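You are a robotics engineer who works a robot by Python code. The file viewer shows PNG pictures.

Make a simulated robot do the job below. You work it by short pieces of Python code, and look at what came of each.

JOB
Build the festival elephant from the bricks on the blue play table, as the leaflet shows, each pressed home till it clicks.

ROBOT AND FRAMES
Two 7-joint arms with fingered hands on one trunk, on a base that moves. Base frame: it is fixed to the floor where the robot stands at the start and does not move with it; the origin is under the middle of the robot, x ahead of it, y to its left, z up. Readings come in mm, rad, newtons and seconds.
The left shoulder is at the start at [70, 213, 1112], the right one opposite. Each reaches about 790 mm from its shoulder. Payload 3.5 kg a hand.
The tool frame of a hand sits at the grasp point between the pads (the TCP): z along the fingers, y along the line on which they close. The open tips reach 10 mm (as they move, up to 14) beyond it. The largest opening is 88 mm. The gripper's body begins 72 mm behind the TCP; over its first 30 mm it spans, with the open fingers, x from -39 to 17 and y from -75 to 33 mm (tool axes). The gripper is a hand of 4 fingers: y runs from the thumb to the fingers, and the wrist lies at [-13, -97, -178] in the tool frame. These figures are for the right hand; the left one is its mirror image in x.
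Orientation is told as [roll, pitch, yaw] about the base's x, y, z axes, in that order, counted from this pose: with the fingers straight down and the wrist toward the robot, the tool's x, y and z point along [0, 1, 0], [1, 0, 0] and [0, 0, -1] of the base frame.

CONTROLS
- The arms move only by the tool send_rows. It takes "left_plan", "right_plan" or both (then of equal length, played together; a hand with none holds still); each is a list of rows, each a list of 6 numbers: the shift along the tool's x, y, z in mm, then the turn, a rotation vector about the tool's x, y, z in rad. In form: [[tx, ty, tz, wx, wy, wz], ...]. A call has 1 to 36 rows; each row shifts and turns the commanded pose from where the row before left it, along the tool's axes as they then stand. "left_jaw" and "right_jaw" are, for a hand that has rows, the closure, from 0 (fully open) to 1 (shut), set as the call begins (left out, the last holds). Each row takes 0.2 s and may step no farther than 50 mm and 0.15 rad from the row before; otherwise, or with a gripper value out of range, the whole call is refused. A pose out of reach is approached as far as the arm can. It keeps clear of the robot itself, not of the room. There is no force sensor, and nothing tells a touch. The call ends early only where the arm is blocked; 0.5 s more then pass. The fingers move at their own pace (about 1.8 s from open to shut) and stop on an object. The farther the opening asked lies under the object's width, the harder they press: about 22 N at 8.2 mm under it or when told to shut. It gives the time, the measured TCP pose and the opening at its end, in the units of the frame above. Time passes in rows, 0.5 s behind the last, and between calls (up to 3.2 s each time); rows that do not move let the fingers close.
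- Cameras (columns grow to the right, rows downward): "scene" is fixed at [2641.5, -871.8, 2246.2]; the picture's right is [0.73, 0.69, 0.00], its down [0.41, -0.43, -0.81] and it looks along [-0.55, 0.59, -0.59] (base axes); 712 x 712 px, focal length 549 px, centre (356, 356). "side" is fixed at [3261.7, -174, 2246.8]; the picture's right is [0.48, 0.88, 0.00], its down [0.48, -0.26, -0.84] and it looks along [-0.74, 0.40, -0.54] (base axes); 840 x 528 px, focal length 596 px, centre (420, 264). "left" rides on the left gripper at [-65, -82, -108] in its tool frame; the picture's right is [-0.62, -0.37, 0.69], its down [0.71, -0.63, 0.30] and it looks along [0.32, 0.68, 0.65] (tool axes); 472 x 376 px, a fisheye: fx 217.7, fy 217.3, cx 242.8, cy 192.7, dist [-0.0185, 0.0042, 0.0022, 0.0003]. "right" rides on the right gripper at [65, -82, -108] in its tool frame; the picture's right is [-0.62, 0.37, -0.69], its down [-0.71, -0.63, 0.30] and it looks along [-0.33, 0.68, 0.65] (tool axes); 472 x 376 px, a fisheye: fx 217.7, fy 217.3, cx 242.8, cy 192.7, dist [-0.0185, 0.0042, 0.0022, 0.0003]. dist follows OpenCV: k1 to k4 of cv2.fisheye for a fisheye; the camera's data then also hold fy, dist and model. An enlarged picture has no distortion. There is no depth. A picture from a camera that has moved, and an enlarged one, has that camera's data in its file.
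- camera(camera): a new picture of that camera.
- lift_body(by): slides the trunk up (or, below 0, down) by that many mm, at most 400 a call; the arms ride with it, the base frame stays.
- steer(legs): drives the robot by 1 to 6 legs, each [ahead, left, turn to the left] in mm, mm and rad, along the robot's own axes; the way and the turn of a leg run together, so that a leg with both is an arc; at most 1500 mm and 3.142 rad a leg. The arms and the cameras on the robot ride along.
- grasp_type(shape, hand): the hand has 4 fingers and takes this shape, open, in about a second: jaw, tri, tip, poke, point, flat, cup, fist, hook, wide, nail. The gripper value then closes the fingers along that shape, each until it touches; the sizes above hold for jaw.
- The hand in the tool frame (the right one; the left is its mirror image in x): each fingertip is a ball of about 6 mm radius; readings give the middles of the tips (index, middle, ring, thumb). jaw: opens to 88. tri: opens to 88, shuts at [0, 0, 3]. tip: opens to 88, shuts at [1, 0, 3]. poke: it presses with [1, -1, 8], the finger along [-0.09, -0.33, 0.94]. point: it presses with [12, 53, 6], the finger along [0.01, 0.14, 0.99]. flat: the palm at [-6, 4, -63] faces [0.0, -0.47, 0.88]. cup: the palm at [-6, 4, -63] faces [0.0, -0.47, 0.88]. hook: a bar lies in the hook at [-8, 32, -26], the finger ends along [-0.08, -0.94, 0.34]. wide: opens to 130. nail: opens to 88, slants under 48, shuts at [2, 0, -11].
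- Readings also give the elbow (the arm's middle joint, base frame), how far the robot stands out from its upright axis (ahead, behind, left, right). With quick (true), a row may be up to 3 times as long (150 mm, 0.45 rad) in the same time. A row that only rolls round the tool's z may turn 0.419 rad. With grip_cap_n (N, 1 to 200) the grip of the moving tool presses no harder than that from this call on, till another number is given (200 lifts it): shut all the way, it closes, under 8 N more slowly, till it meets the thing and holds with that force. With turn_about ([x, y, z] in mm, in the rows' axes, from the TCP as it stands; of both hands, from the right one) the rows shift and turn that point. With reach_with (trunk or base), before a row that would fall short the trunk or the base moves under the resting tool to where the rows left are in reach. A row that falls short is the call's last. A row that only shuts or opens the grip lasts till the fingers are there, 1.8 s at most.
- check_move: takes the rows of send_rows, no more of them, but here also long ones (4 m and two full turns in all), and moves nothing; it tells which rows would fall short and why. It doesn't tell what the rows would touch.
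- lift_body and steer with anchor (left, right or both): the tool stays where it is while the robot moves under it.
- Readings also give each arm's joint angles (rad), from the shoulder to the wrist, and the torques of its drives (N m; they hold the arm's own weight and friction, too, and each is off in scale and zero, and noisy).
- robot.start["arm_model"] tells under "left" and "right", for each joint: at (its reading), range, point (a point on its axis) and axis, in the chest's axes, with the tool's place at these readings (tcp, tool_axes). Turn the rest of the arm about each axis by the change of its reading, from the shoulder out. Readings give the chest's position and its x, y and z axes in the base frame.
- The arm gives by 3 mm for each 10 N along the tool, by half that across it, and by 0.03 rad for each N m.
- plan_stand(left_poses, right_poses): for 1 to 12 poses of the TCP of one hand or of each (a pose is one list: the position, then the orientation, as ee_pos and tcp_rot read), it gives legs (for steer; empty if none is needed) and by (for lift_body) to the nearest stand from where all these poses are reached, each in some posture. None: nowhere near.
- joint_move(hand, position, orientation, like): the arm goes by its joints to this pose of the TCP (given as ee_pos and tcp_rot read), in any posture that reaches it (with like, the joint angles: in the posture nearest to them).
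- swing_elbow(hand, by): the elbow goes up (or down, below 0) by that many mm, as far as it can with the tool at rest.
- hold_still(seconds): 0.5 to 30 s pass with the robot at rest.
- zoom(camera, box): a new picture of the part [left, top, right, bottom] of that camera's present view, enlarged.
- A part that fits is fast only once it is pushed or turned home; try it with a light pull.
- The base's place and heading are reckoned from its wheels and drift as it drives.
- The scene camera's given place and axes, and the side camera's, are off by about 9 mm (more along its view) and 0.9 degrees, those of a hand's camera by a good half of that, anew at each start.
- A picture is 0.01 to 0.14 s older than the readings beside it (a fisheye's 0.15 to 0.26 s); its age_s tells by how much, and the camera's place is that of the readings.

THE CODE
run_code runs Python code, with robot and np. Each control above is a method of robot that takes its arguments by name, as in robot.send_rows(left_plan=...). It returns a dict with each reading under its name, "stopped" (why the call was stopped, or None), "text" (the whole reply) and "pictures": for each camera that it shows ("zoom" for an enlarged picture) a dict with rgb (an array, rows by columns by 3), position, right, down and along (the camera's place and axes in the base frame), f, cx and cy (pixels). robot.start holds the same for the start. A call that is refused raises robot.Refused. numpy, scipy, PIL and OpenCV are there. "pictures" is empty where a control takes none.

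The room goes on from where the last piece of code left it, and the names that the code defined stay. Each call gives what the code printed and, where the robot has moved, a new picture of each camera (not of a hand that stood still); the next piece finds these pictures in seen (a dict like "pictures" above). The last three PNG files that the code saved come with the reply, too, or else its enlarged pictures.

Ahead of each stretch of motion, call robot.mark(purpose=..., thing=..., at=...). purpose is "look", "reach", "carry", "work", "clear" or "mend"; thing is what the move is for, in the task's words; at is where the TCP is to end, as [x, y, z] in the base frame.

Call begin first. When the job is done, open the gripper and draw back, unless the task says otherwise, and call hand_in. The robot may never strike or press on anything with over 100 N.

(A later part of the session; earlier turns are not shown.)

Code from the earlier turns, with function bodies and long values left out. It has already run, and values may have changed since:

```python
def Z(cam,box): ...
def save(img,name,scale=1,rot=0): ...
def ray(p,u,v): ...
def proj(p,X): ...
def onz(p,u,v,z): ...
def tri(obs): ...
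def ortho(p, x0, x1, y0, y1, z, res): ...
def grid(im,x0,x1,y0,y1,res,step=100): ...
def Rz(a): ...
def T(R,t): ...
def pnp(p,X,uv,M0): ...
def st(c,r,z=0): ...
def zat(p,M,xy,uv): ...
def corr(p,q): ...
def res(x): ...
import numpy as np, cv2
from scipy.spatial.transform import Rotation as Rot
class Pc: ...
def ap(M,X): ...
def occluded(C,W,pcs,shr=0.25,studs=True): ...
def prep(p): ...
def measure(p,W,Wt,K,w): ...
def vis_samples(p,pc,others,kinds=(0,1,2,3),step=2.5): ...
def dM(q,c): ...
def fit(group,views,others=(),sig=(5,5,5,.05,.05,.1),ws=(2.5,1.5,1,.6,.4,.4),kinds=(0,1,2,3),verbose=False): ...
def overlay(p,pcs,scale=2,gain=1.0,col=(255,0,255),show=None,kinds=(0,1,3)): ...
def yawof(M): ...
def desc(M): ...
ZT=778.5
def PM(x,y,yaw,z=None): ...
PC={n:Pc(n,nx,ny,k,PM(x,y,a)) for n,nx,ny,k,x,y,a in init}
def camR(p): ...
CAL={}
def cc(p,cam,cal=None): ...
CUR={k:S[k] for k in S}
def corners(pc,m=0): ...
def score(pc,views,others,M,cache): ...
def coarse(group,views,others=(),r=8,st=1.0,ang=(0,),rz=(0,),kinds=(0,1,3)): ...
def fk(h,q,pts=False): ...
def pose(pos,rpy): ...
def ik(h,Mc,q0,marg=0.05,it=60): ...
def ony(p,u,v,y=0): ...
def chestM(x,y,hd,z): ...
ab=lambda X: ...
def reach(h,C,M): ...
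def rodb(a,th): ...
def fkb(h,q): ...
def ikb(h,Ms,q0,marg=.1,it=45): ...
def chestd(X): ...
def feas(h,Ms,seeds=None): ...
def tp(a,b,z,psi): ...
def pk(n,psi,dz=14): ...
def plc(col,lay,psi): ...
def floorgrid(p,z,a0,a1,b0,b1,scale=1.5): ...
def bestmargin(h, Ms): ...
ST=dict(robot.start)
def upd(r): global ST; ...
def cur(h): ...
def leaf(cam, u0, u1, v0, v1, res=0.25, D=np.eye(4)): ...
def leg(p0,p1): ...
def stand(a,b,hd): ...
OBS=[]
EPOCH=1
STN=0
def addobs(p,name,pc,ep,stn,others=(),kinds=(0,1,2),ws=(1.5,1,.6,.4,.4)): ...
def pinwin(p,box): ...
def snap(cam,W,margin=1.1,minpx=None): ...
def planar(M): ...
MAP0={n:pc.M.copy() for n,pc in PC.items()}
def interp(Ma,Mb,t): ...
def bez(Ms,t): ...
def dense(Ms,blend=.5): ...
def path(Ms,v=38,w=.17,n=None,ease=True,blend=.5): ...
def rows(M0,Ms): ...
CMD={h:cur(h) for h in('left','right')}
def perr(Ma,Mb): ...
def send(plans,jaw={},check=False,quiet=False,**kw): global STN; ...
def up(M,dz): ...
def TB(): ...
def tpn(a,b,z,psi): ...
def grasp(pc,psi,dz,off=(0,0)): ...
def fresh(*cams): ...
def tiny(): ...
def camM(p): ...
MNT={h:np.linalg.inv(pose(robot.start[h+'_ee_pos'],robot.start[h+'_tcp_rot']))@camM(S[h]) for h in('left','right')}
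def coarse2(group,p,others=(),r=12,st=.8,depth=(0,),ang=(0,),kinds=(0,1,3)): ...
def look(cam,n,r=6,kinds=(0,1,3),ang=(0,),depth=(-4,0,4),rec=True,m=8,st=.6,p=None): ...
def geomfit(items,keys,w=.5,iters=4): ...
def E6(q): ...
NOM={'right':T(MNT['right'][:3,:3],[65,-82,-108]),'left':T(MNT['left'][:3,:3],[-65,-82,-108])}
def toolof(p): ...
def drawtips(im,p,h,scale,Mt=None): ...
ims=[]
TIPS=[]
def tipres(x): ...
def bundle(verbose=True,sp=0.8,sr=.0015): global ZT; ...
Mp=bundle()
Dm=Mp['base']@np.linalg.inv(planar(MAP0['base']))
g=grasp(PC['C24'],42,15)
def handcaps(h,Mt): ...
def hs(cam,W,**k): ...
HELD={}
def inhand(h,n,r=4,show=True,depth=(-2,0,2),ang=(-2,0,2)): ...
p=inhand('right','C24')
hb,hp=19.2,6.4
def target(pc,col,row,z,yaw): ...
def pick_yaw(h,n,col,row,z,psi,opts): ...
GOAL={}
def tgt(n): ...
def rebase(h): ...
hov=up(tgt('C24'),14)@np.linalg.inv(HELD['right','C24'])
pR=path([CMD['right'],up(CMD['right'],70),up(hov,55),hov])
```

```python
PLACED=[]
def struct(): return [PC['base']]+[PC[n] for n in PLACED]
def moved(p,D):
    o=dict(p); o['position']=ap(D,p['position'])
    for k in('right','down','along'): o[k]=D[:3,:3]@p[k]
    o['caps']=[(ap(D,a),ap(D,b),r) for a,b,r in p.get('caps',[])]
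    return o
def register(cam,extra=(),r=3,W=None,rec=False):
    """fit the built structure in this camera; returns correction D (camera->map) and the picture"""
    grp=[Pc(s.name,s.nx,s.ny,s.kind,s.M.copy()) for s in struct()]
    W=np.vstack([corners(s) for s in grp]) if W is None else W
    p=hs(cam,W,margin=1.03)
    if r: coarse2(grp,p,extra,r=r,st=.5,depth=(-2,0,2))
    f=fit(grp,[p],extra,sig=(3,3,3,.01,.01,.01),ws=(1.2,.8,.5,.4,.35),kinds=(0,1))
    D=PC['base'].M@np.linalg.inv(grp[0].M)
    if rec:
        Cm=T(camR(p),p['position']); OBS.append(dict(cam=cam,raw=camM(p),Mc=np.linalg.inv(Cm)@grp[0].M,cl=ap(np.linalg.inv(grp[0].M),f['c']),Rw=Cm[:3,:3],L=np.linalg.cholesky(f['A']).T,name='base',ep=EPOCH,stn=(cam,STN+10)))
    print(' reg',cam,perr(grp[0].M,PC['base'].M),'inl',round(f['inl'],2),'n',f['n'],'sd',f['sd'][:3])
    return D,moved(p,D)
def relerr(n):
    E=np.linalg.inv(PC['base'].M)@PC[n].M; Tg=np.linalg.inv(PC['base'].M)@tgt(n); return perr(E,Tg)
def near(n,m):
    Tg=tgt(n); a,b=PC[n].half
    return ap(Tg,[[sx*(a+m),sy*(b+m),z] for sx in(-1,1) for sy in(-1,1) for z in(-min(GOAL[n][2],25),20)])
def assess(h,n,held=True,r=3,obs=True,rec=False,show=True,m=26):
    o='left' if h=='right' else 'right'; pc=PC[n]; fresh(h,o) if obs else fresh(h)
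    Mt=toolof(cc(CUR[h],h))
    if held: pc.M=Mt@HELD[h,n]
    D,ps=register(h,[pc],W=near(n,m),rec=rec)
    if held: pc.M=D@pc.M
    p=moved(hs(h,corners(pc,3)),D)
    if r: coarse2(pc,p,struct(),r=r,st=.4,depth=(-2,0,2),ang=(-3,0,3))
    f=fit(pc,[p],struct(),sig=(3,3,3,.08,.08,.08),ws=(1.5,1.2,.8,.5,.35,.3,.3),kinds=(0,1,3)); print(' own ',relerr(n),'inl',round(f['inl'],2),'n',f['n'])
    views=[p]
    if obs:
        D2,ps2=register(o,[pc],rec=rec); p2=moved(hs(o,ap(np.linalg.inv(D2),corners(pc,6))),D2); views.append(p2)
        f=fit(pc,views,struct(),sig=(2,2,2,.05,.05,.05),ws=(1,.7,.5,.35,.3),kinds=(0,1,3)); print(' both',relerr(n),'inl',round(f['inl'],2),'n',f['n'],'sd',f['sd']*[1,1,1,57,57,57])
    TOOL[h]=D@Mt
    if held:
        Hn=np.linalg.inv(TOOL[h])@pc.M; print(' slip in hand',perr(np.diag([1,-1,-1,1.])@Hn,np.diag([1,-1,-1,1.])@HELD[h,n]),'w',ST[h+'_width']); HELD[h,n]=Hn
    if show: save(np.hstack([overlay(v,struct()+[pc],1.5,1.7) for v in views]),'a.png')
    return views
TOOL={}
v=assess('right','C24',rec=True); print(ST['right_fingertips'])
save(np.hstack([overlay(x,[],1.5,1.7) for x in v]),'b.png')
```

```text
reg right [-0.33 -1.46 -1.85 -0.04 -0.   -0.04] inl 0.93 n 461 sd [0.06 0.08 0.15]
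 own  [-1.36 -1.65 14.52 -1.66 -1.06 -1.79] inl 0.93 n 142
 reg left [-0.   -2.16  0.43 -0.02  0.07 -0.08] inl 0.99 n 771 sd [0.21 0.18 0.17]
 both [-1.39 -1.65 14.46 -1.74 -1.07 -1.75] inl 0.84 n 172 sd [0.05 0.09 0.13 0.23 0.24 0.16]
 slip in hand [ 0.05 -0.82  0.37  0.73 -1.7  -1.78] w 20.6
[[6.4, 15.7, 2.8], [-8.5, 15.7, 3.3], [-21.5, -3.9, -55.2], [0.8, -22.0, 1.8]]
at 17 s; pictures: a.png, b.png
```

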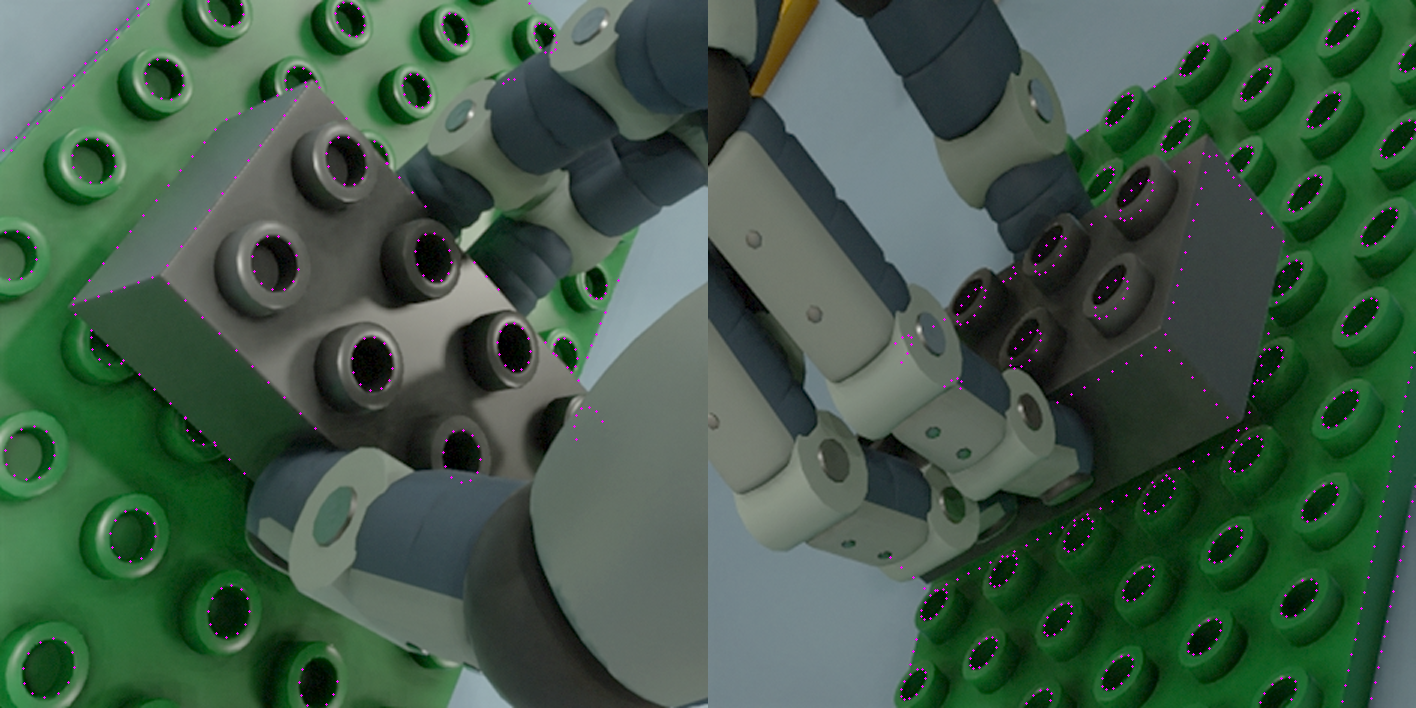

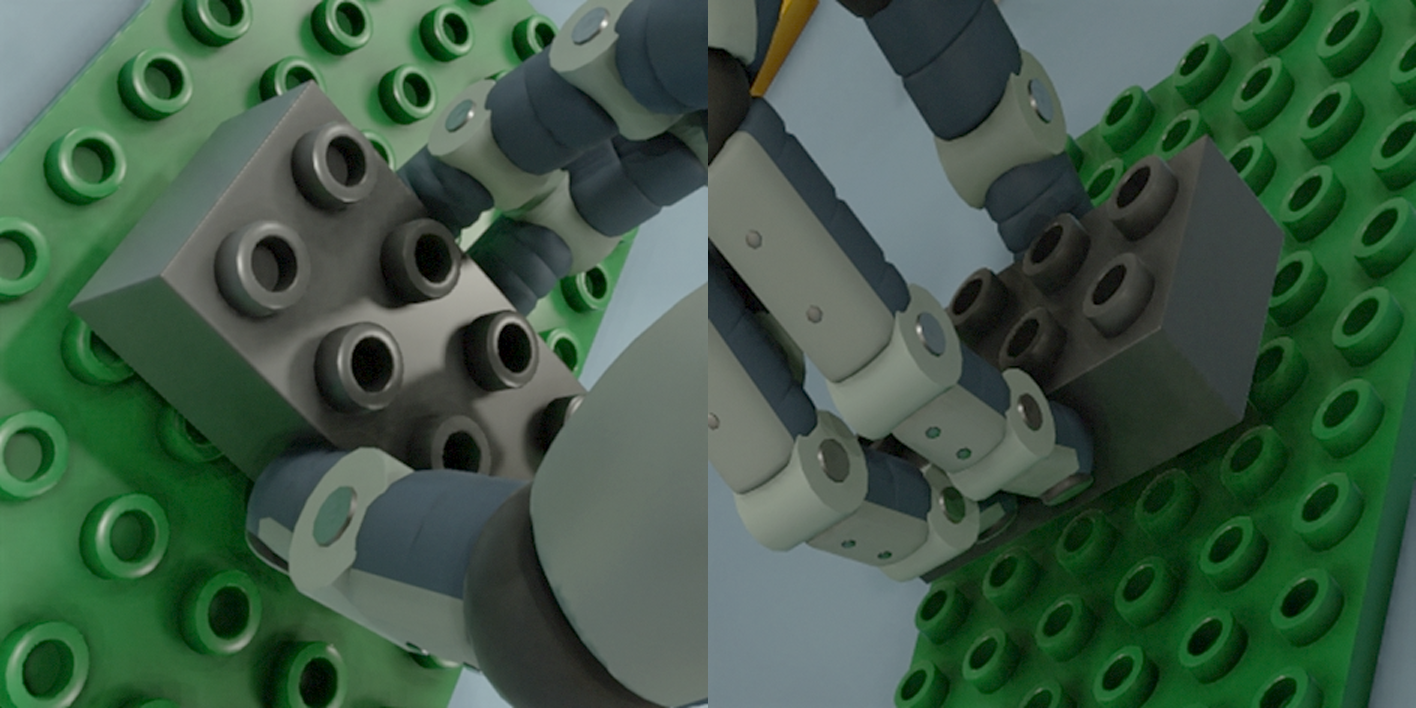

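```python
pc=PC['C24']; M_=pc.M.copy()
for kinds in((1,),(0,1),(0,1,3),(0,3)):
    for i,p in enumerate(v):
        pc.M=M_.copy(); coarse2(pc,p,struct(),r=2,st=.25)
        f=fit(pc,[p],struct(),sig=(3,3,3,.05,.05,.05),ws=(.8,.5,.35,.3,.3),kinds=kinds); print(kinds,i,relerr('C24'),round(f['inl'],2),f['n'],f['sd'][:3])
for p in v: d=M_[:3,3]-p['position']; print(PC['base'].M[:3,:3].T@d/np.linalg.norm(d),np.linalg.norm(d))
pc.M=M_.copy()
for kinds in((1,),(0,1)):
  for cam in('right','left'):
    g=Pc('b',12,6,'base',PC['base'].M.copy()); p=hs(cam,near('C24',26) if cam=='right' else corners(g)); coarse2(g,p,[pc],r=3,st=.4,depth=(-2,0,2))
    f=fit(g,[p],[pc],sig=(3,3,3,.01,.01,.01),ws=(1,.6,.4,.35),kinds=kinds); print(cam,kinds,perr(g.M,PC['base'].M),f['inl'],p['position'])
tiny()
```

```text
(1,) 0 [-1.15 -1.99 14.94 -1.9  -0.66 -1.55] 0.91 69 [0.26 0.46 0.55]
(1,) 1 [-0.89 -1.96 15.77 -1.81 -0.95 -1.07] 0.95 58 [1.52 1.31 0.98]
(0, 1) 0 [-1.37 -1.65 14.49 -1.68 -1.07 -1.77] 0.91 119 [0.11 0.27 0.34]
(0, 1) 1 [-0.89 -2.18 15.82 -2.   -1.16 -1.24] 0.95 96 [0.8  0.71 0.53]
(0, 1, 3) 0 [-1.38 -1.66 14.49 -1.71 -1.06 -1.77] 0.93 142 [0.07 0.16 0.23]
(0, 1, 3) 1 [-0.14 -1.48 15.35 -1.83 -1.1  -1.16] 0.83 126 [0.69 0.61 0.47]
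(0, 3) 0 [-1.36 -1.7  14.51 -1.86 -1.08 -1.72] 0.99 73 [0.08 0.27 0.43]
(0, 3) 1 [ 0.23 -1.59 15.32 -2.08 -1.43 -1.76] 0.83 66 [1.22 1.25 1.04]
[-0.44  0.4  -0.81] 161.6422904668814
[ 0.68  0.55 -0.49] 362.42469516553757
right (1,) [-0.34 -1.52 -1.76 -0.12 -0.08 -0.07] 0.8938271604938272 [ 607.44 -139.37  929.93]
left (1,) [ 0.02 -2.14  0.5   0.02  0.02 -0.06] 0.9983870967741936 [413.79 142.94 980.51]
right (0, 1) [-0.26 -1.44 -1.9  -0.03 -0.06 -0.06] 0.9281314168377823 [ 607.44 -139.37  929.93]
left (0, 1) [ 0.01 -2.13  0.48  0.    0.06 -0.07] 0.9948119325551232 [413.79 142.94 980.51]
at 17 s; pictures: t.png
```

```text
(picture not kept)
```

```python
def fuse(pc,views,others,r=2.0,ang=(0,)):
    M_=pc.M.copy(); c=ap(M_,[0,0,pc.h]); Am=np.diag(1/np.array([5,5,5,.1,.1,.1])**2); bm=np.zeros(6); txt=[]
    for p in views:
        pc.M=M_.copy()
        try:
            if r: coarse2(pc,p,others,r=r,st=.3,ang=ang)
            f=fit(pc,[p],others,sig=(2,2,2,.04,.04,.04),ws=(1.,.7,.5,.35,.3,.3),kinds=(0,1))
        except Exception as e: f=None
        if f is None or f['n']<20 or f['inl']<.62: txt.append('(%s unused)'%p['cam']); continue
        D=pc.M@np.linalg.inv(M_); q=np.r_[ap(D,c)-c,Rot.from_matrix(D[:3,:3]).as_rotvec()]
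        d=c-p['position']; Sg=np.linalg.inv(f['A'])*(1.5 if f['inl']>.8 else 6); Sg[:3,:3]+=np.outer(d,d)*.006**2+np.eye(3)*(.0006*np.linalg.norm(d))**2; Sg[3:,3:]+=np.eye(3)*.003**2
        Wm=np.linalg.inv(Sg); Am+=Wm; bm+=Wm@q
        txt.append(f"{p['cam']} {relerr(pc.name) if pc.name in GOAL else desc(pc.M)} inl {f['inl']:.2f} n {f['n']}")
    q=np.linalg.solve(Am,bm); pc.M=dM(q,c)@M_
    for t in txt: print('   ',t)
    return np.sqrt(np.diag(np.linalg.inv(Am)))
def assess(h,n,held=True,r=3,obs=True,rec=False,show=True,m=26,M0=None):
    o='left' if h=='right' else 'right'; pc=PC[n]; fresh(h,o) if obs else fresh(h)
    Mt=toolof(cc(CUR[h],h))
    if held: pc.M=Mt@HELD[h,n]
    D,ps=register(h,[pc],W=near(n,m),rec=rec)
    if held: pc.M=D@pc.M
    if M0 is not None: pc.M=M0.copy()
    p=moved(hs(h,ap(np.linalg.inv(D),corners(pc,4))),D)
    if r: coarse2(pc,p,struct(),r=r,st=.4,depth=(-2,0,2),ang=(-3,0,3))
    f=fit(pc,[p],struct(),sig=(2,2,2,.08,.08,.08),ws=(1.5,1.2,.8,.5,.35),kinds=(0,1))
    views=[p]
    if obs:
        D2,ps2=register(o,[pc],rec=rec); p2=moved(hs(o,ap(np.linalg.inv(D2),corners(pc,6))),D2); views.append(p2)
    sd=fuse(pc,views,struct()); print(' ==>',n,relerr(n),'sd',sd*[1,1,1,57,57,57])
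    TOOL[h]=D@Mt
    if held:
        Hn=np.linalg.inv(TOOL[h])@pc.M; print(' slip in hand',perr(np.diag([1,-1,-1,1.])@Hn,np.diag([1,-1,-1,1.])@HELD[h,n]),'w',ST[h+'_width']); HELD[h,n]=Hn
    if show: save(np.hstack([overlay(v,struct()+[pc],1.3,1.7) for v in views]),'a.png')
    else: tiny()
    return views
def goto_piece(h,n,Mgoal):
    """commanded pose that moves the held piece from its measured pose to Mgoal"""
    return CMD[h]@np.linalg.inv(TOOL[h])@Mgoal@np.linalg.inv(HELD[h,n])
v=assess('right','C24',show=False)
g=goto_piece('right','C24',up(tgt('C24'),6.0))
r=send({'right':path([CMD['right'],g],v=4.5,ease=False)})
v=assess('right','C24')
```

```text
reg right [-0.33 -1.45 -1.86 -0.03 -0.01 -0.04] inl 0.93 n 463 sd [0.06 0.08 0.16]
 reg left [-0.01 -2.15  0.44 -0.02  0.07 -0.08] inl 0.99 n 769 sd [0.22 0.19 0.17]
    right [-1.49 -1.64 14.33 -1.73 -1.02 -1.75] inl 0.92 n 119
    left [-0.77 -2.1  15.76 -1.99 -1.18 -1.22] inl 0.95 n 97
 ==> C24 [-0.7  -2.35 15.52 -2.03 -1.18 -1.56] sd [0.13 0.15 0.19 0.28 0.24 0.21]
 slip in hand [ 0.71  0.68  1.03  0.1  -0.28  0.19] w 20.6
right 3 rows; err [-0.05  0.12 -2.41 -0.19  0.   -0.19] w 20.2 q [ 1.52  0.83  0.52  2.05 -0.16  0.32 -1.94] chest z 1251.5
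 reg right [-0.33 -1.23 -2.37  0.07 -0.17  0.03] inl 0.94 n 470 sd [0.07 0.1  0.15]
 reg left [ 0.12 -1.28  0.11 -0.06  0.1  -0.09] inl 0.99 n 754 sd [0.22 0.18 0.17]
    right [-0.89  0.12  4.1   0.15  0.3  -0.59] inl 0.91 n 119
    left [-0.37  0.07  4.93 -0.08  0.14 -0.54] inl 0.89 n 95
 ==> C24 [-0.4  -0.24  4.76 -0.03  0.15 -0.56] sd [0.13 0.16 0.19 0.31 0.25 0.22]
 slip in hand [-0.31 -0.32 -0.44 -0.04  0.17 -0.67] w 20.2
at 18 s; pictures: scene, right, side, t.png, a.png
```

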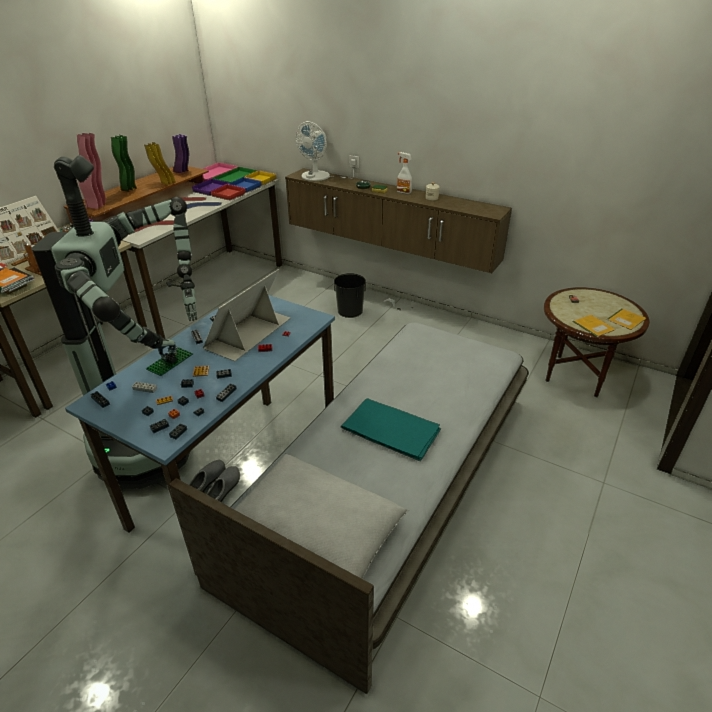

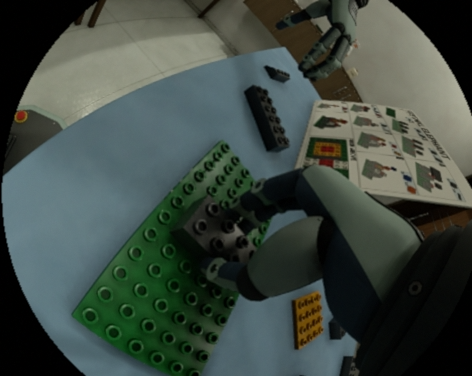

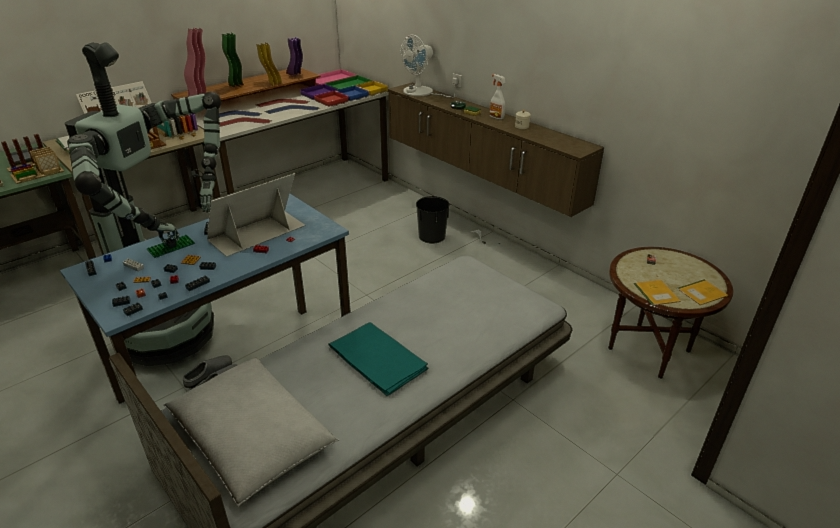

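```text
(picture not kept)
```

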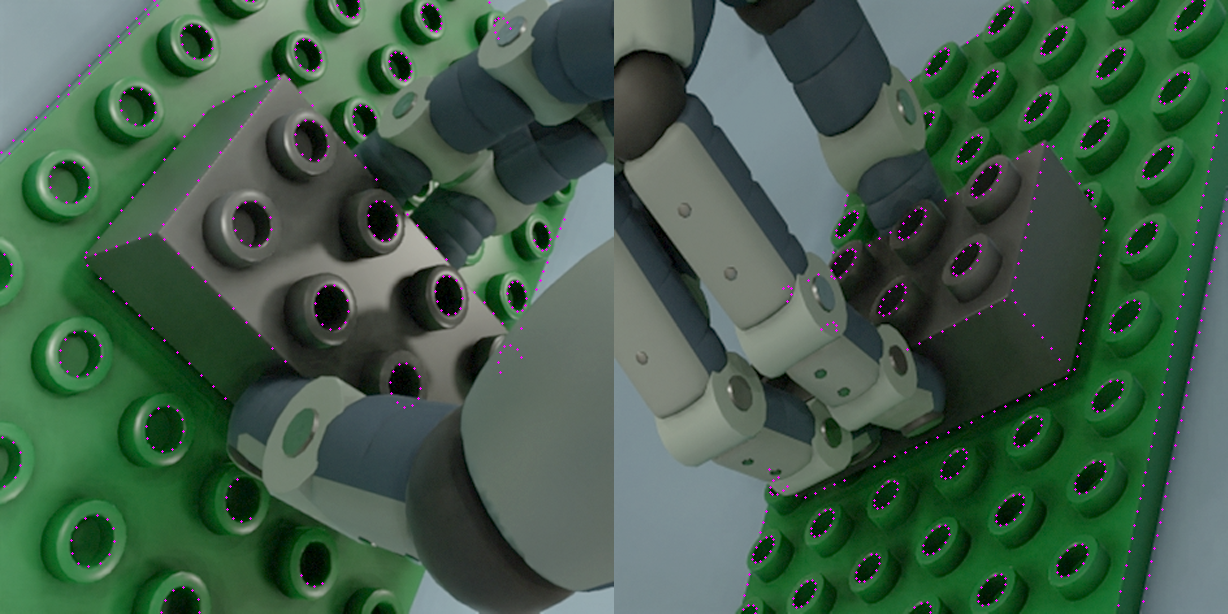

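```python
def chest(): return T(np.array(ST['chest axes']).T,ST['chest position'])
def force(h,tau0):
    M,Pt,Ax=fk(h,ST[h+'_joint angles'],True); J=np.cross(Ax,M[:3,3]-Pt); w=np.array([1,1,1,1,3,3,3.])
    F=np.linalg.lstsq(J*w[:,None]/1000,(np.array(ST[h+'_joint torques'])-tau0)*w,rcond=None)[0]; return chest()[:3,:3]@F
tau0=np.array(ST['right_joint torques'])
robot.mark(purpose='work',thing='press the dark grey 2x4 brick home',at=[float(x) for x in (tgt('C24')@np.linalg.inv(HELD['right','C24']))[:3,3]])
g1=goto_piece('right','C24',up(tgt('C24'),3.5)); g=up(g1,-7.5)
r=send({'right':[g1,up(g1,-2.5),up(g1,-5),g]}); print('F',force('right',tau0),ST['right_fingertips'])
v=assess('right','C24')
```

```text
right 4 rows; err [-1.03  1.73  3.86 -0.04 -0.17  0.16] w 21.1 q [ 1.52  0.81  0.52  2.04 -0.16  0.31 -1.94] chest z 1251.5
F [ -1.53   3.56 -14.5 ] [[7.0, 14.4, 3.0], [-8.5, 14.5, 1.7], [-21.5, -3.9, -55.2], [-0.5, -22.8, 2.8]]
 reg right [ 0.07  0.29  0.24 -0.43 -0.11  0.14] inl 0.94 n 467 sd [0.07 0.09 0.15]
 reg left [ 1.11 -0.29  0.02 -0.06  0.09 -0.21] inl 0.99 n 758 sd [0.21 0.18 0.17]
    right [-0.55  0.24  2.52  0.3   0.62  0.02] inl 0.94 n 121
    left [-0.12 -0.06  3.03  0.23  0.47  0.16] inl 0.92 n 97
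 ==> C24 [-0.16 -0.07  3.01  0.22  0.52  0.06] sd [0.13 0.16 0.19 0.3  0.24 0.22]
 slip in hand [-0.18  0.8   1.28 -0.02 -0.15  0.08] w 21.1
at 19 s; pictures: scene, side, a.png
```

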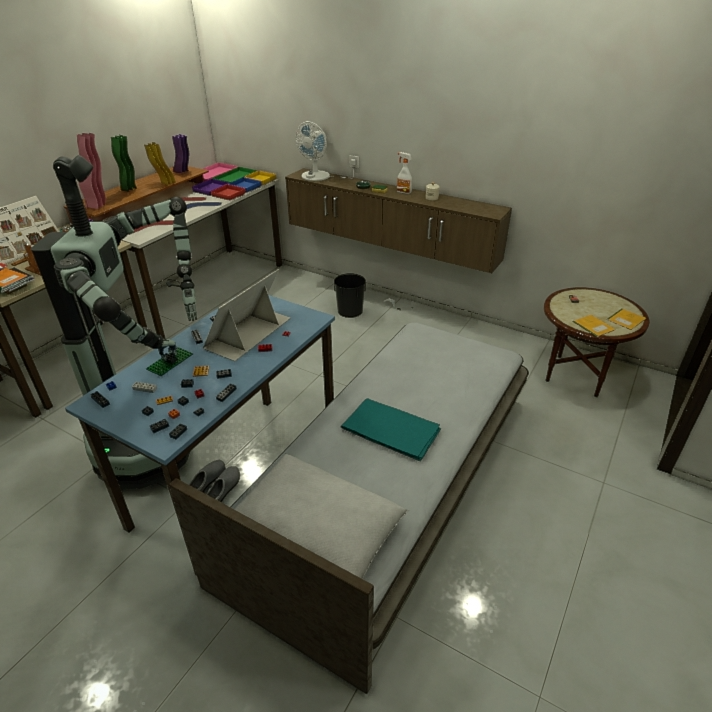

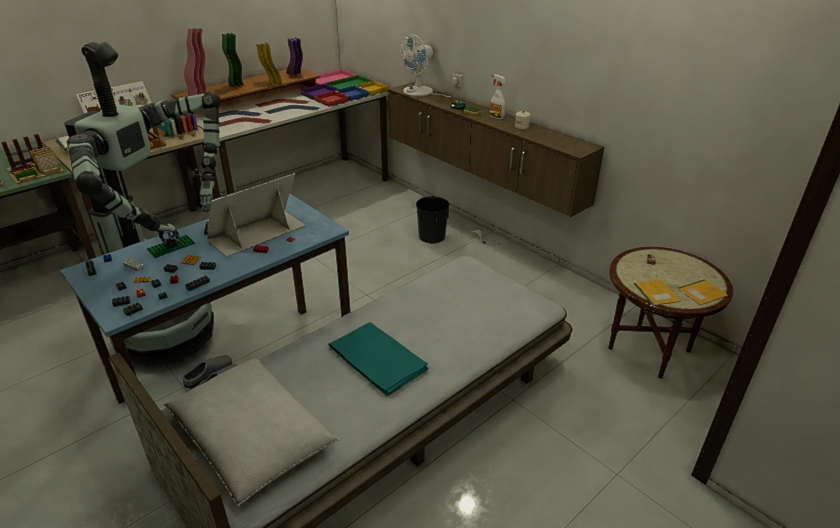

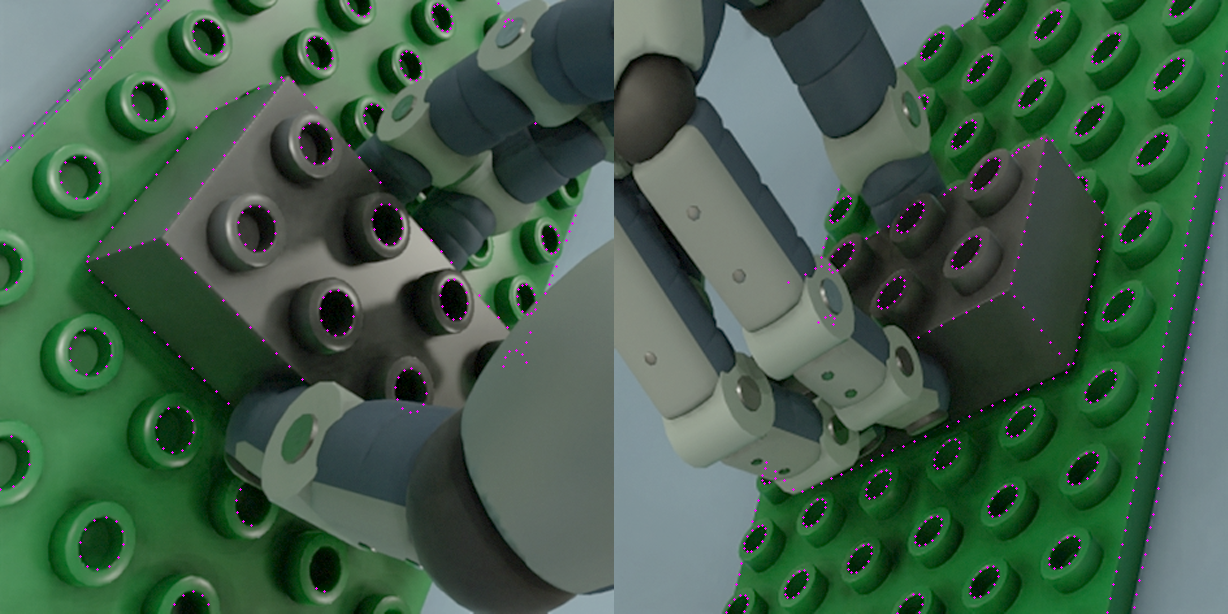

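```python
g=CMD['right']
r=send({'right':[up(g,-2.5),up(g,-5),up(g,-7)]}); print('F',force('right',tau0),ST['right_fingertips'])
v=assess('right','C24')
```

```text
right 3 rows; err [-1.93  1.13  7.56  0.14 -0.19 -0.02] w 20.9 q [ 1.5   0.8   0.52  2.02 -0.18  0.31 -1.95] chest z 1251.3
F [ -1.14   2.81 -16.96] [[6.0, 15.1, 3.3], [-7.4, 14.5, 1.7], [-21.5, -3.9, -55.2], [-0.5, -22.8, 2.8]]
 reg right [ 1.18 -0.91 -2.02  0.   -0.05 -0.08] inl 0.95 n 463 sd [0.07 0.09 0.15]
 reg left [ 1.02 -0.17 -0.03 -0.06  0.08 -0.19] inl 0.99 n 754 sd [0.21 0.18 0.17]
    right [-0.47  0.31  1.12  2.83  0.17  0.06] inl 0.90 n 122
    left [-0.06  0.08  1.47  2.8   0.02  0.13] inl 0.89 n 103
 ==> C24 [-0.15  0.06  1.5   2.8   0.07  0.08] sd [0.13 0.16 0.18 0.31 0.24 0.21]
 slip in hand [-1.02  0.74  1.45  0.31  2.59 -0.1 ] w 20.9
at 20 s; pictures: scene, right, side, a.png
```

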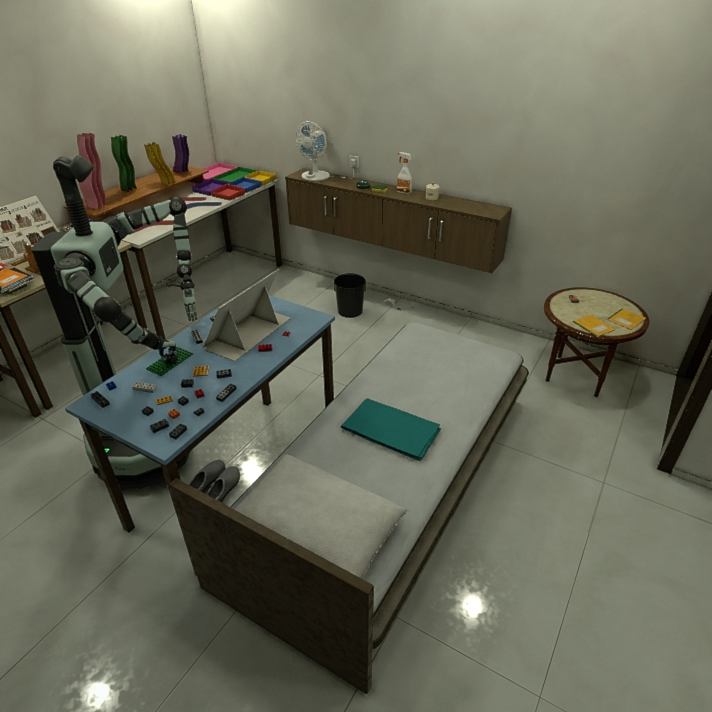

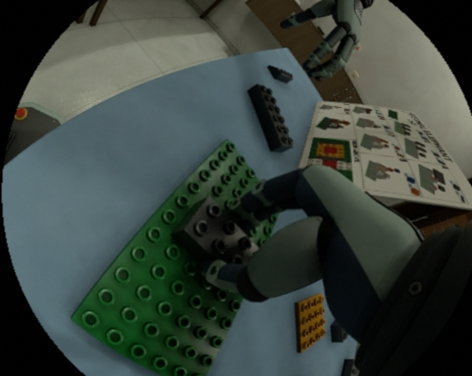

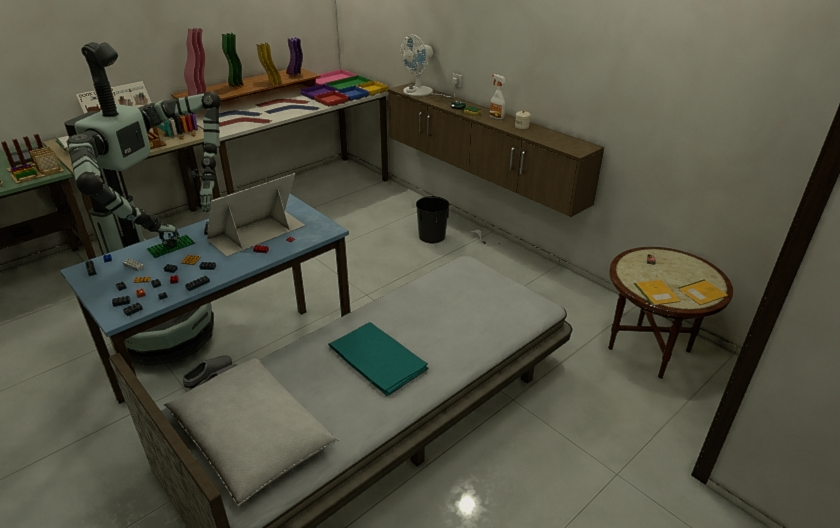

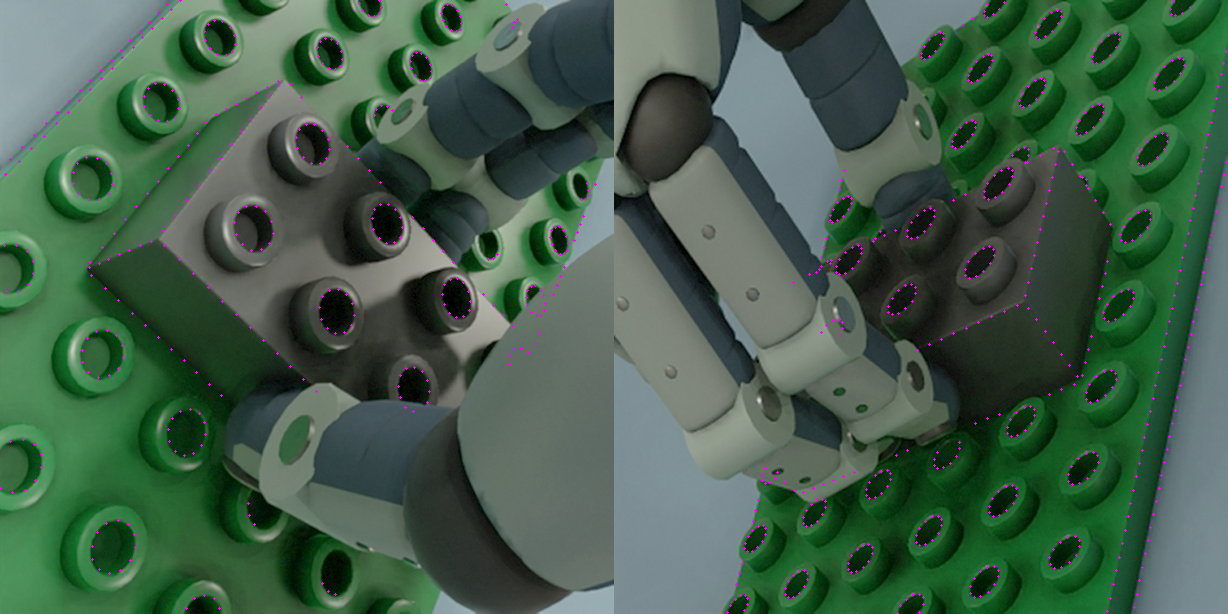

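```python
g=CMD['right']; Bm=PC['base'].M; c=TOOL['right'][:3,3]
def lean(g,dv,dz,ang): return dM(np.r_[Bm[:3,1]*dv+[0,0,dz],Bm[:3,0]*np.radians(ang)],g[:3,3])@g
r=send({'right':[lean(g,.7,-2,-1),lean(g,1.4,-4,-2),lean(g,2,-6,-3)]}); print('F',force('right',tau0),ST['right_fingertips'])
v=assess('right','C24')
```

```text
right 3 rows; err [-3.49  2.12 12.16  0.12 -0.39 -0.13] w 23.1 q [ 1.51  0.79  0.53  1.99 -0.15  0.24 -1.89] chest z 1250.4
F [ -0.21   6.7  -28.99] [[6.6, 13.1, 2.4], [-7.4, 14.5, 1.7], [-21.5, -3.9, -55.2], [1.6, -23.9, 2.2]]
 reg right [ 0.66  0.92 -1.52 -0.09  0.33 -0.32] inl 0.95 n 454 sd [0.06 0.09 0.16]
 reg left [ 1.69 -0.27  0.1  -0.06  0.05 -0.24] inl 0.99 n 755 sd [0.21 0.18 0.17]
    right [-0.54  0.18 -0.49 -0.15  0.14  0.08] inl 0.89 n 119
    left [ 0.06  0.21 -0.13  0.12  0.1   0.16] inl 0.86 n 101
 ==> C24 [-0.19 -0.03 -0.02 -0.04  0.1   0.05] sd [0.13 0.16 0.19 0.32 0.24 0.22]
 slip in hand [ 0.11  0.44  0.65 -0.09 -0.25 -0.15] w 23.1
at 21 s; pictures: scene, side, a.png
```

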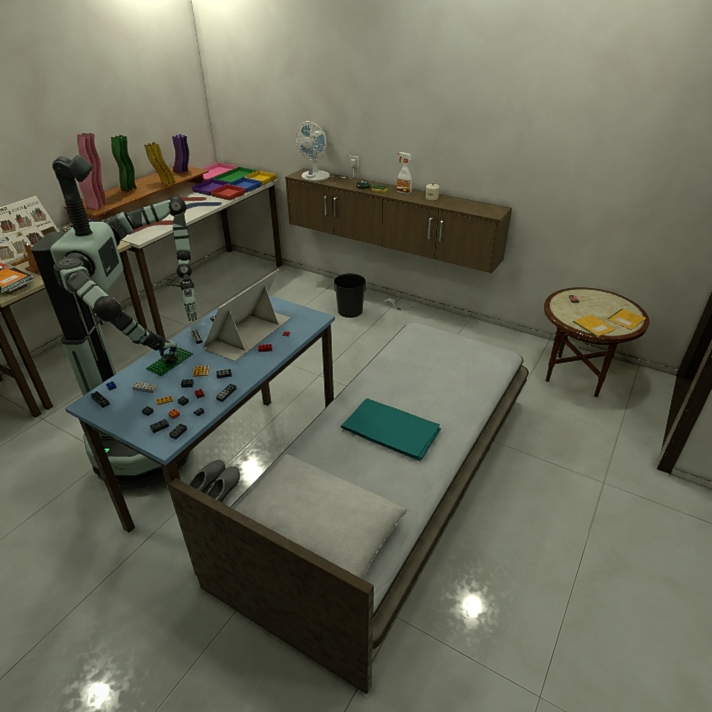

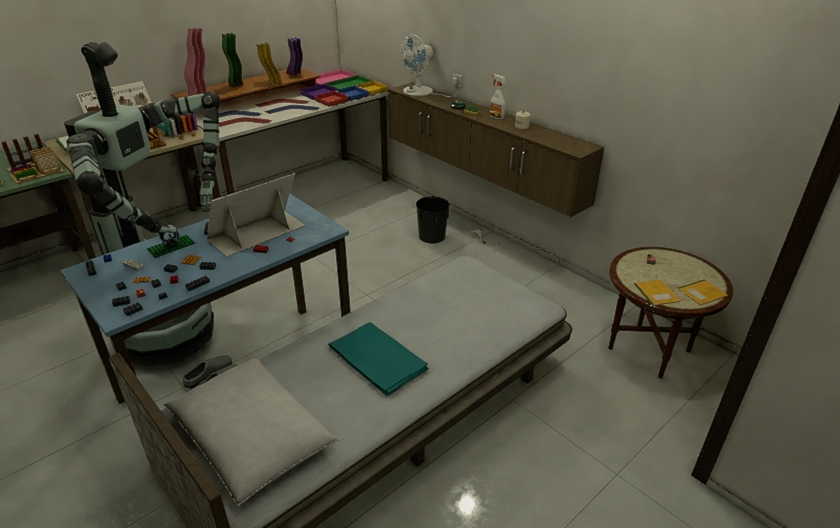

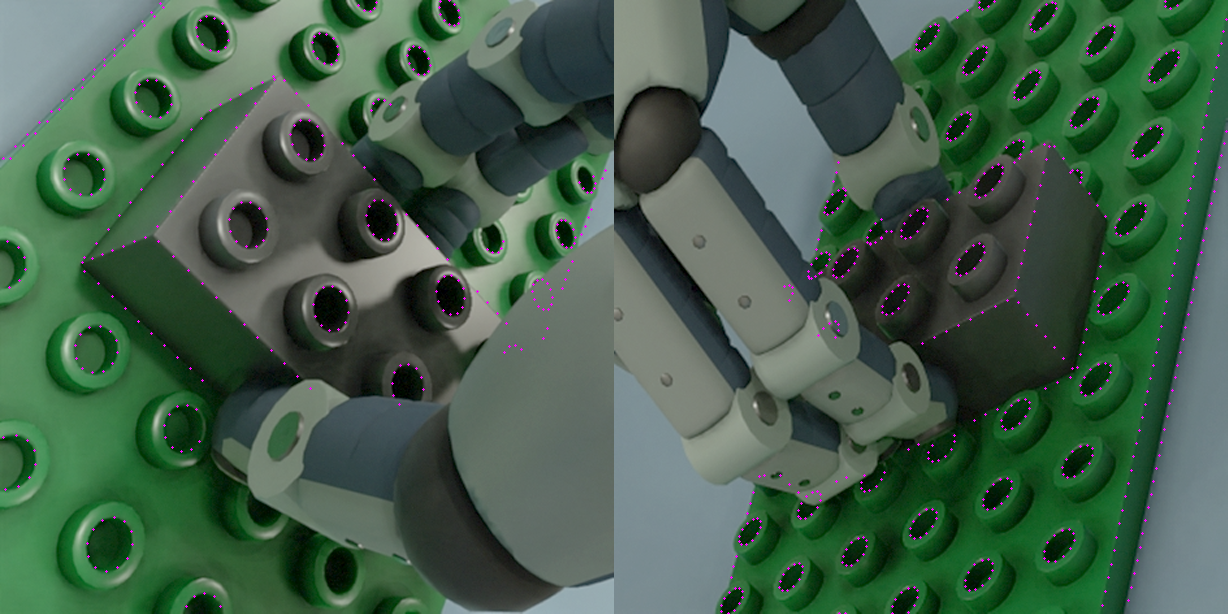

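```python
neu=T(CMD['right'][:3,:3],cur('right')[:3,3]-[-.05,.12,-2.4])
r=send({'right':path([CMD['right'],up(neu,2.0)],v=6,ease=False)}); print('F',force('right',tau0))
v=assess('right','C24')
```

```text
right 3 rows; err [-2.15 -0.08 -2.2  -0.12 -0.09  0.05] w 20.3 q [ 1.52  0.8   0.52  2.01 -0.15  0.25 -1.9 ] chest z 1250.1
F [ 0.52 -1.47  2.56]
 reg right [-2.57  0.44 -0.31 -0.18  0.04  0.87] inl 0.92 n 454 sd [0.07 0.09 0.15]
 reg left [-0.13  1.21  0.49 -0.29  0.26  0.76] inl 0.98 n 760 sd [0.22 0.18 0.18]
    right [-0.47  0.16 -0.41 -0.04  0.11  0.12] inl 0.90 n 122
    left [-0.23 -0.09 -0.01  0.13  0.06  0.24] inl 0.91 n 102
 ==> C24 [-0.2  -0.02 -0.05  0.03  0.07  0.13] sd [0.13 0.16 0.19 0.32 0.24 0.22]
 slip in hand [ 0.13 -0.64 -1.96  0.09  0.49  1.03] w 20.3
at 22 s; pictures: scene, side, a.png
```

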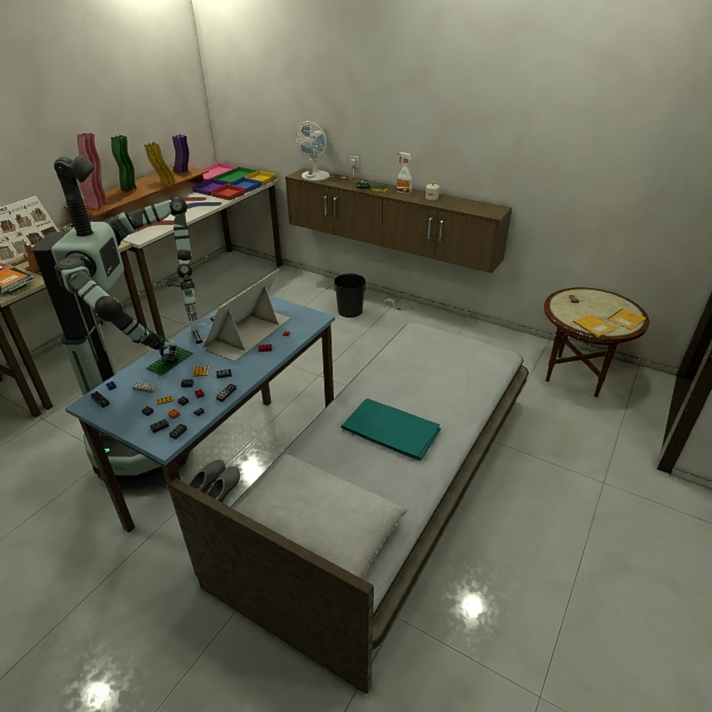

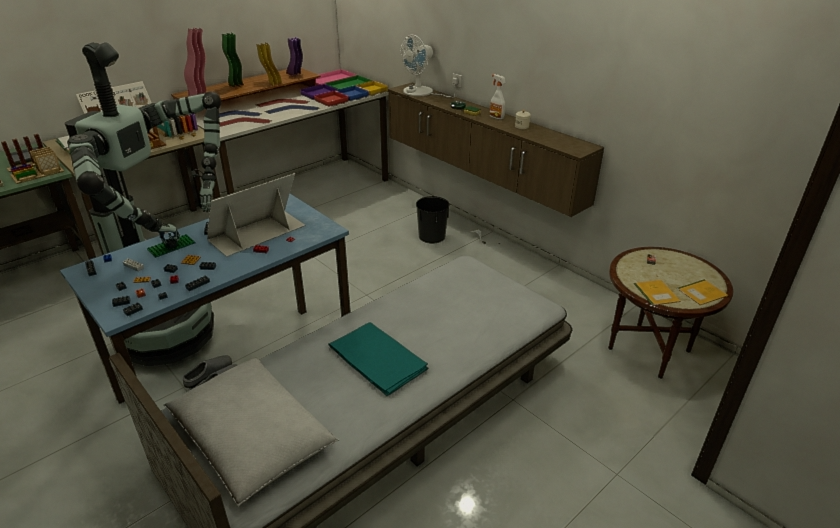

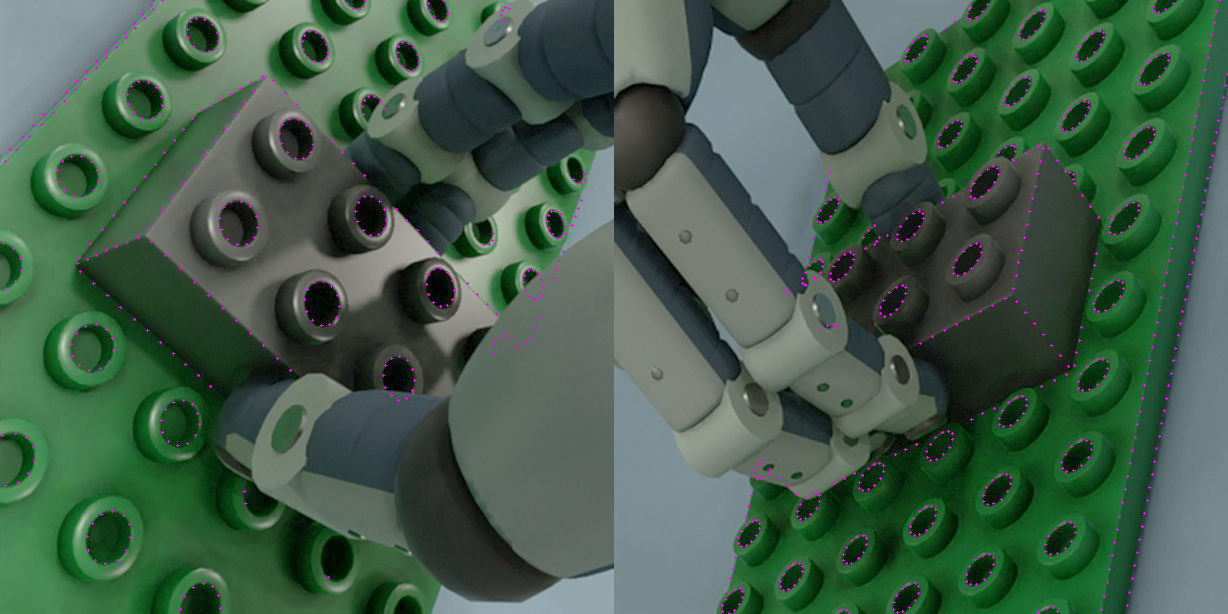

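```python
g=CMD['right']
r=send({'right':[up(g,2.0)]})
v=assess('right','C24',show=False)
```

```text
right 1 rows; err [-0.95 -0.18 -2.4  -0.07 -0.08 -0.13] w 20.3 q [ 1.52  0.81  0.54  2.02 -0.13  0.25 -1.9 ] chest z 1249.4
 reg right [-2.03  0.68  1.24 -0.41  0.44  0.74] inl 0.93 n 448 sd [0.06 0.09 0.15]
 reg left [-0.2   0.39  0.56 -0.33  0.37  0.8 ] inl 0.98 n 761 sd [0.22 0.19 0.18]
    right [-0.51  0.26 -0.48 -0.07  0.1   0.11] inl 0.89 n 122
    left [-0.11 -0.02  0.02  0.09  0.13  0.19] inl 0.88 n 102
 ==> C24 [-0.15 -0.01  0.03 -0.01  0.09  0.11] sd [0.13 0.16 0.19 0.31 0.25 0.21]
 slip in hand [ 0.14  0.07  0.14  0.09 -0.48  0.03] w 20.3
at 23 s; pictures: scene, side, t.png
```

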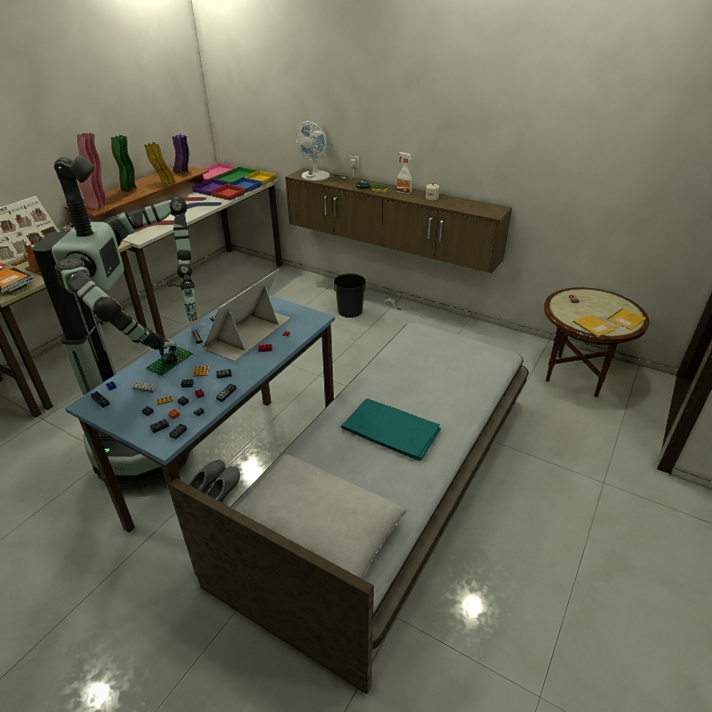

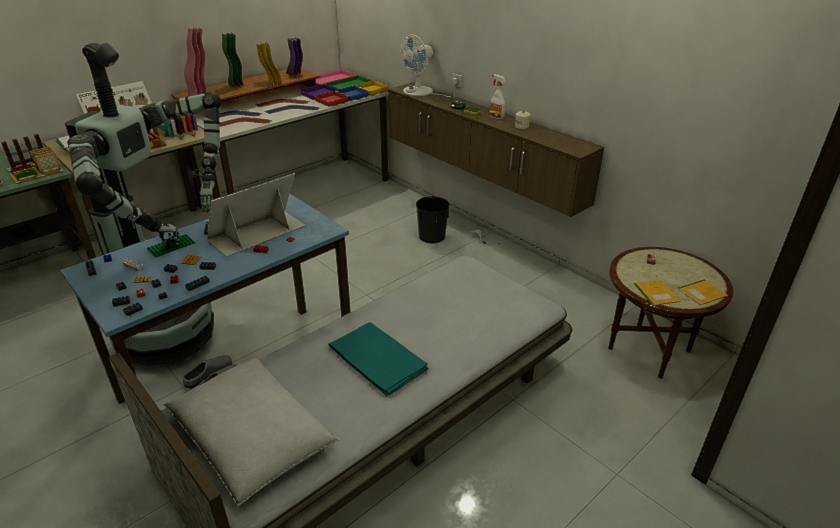

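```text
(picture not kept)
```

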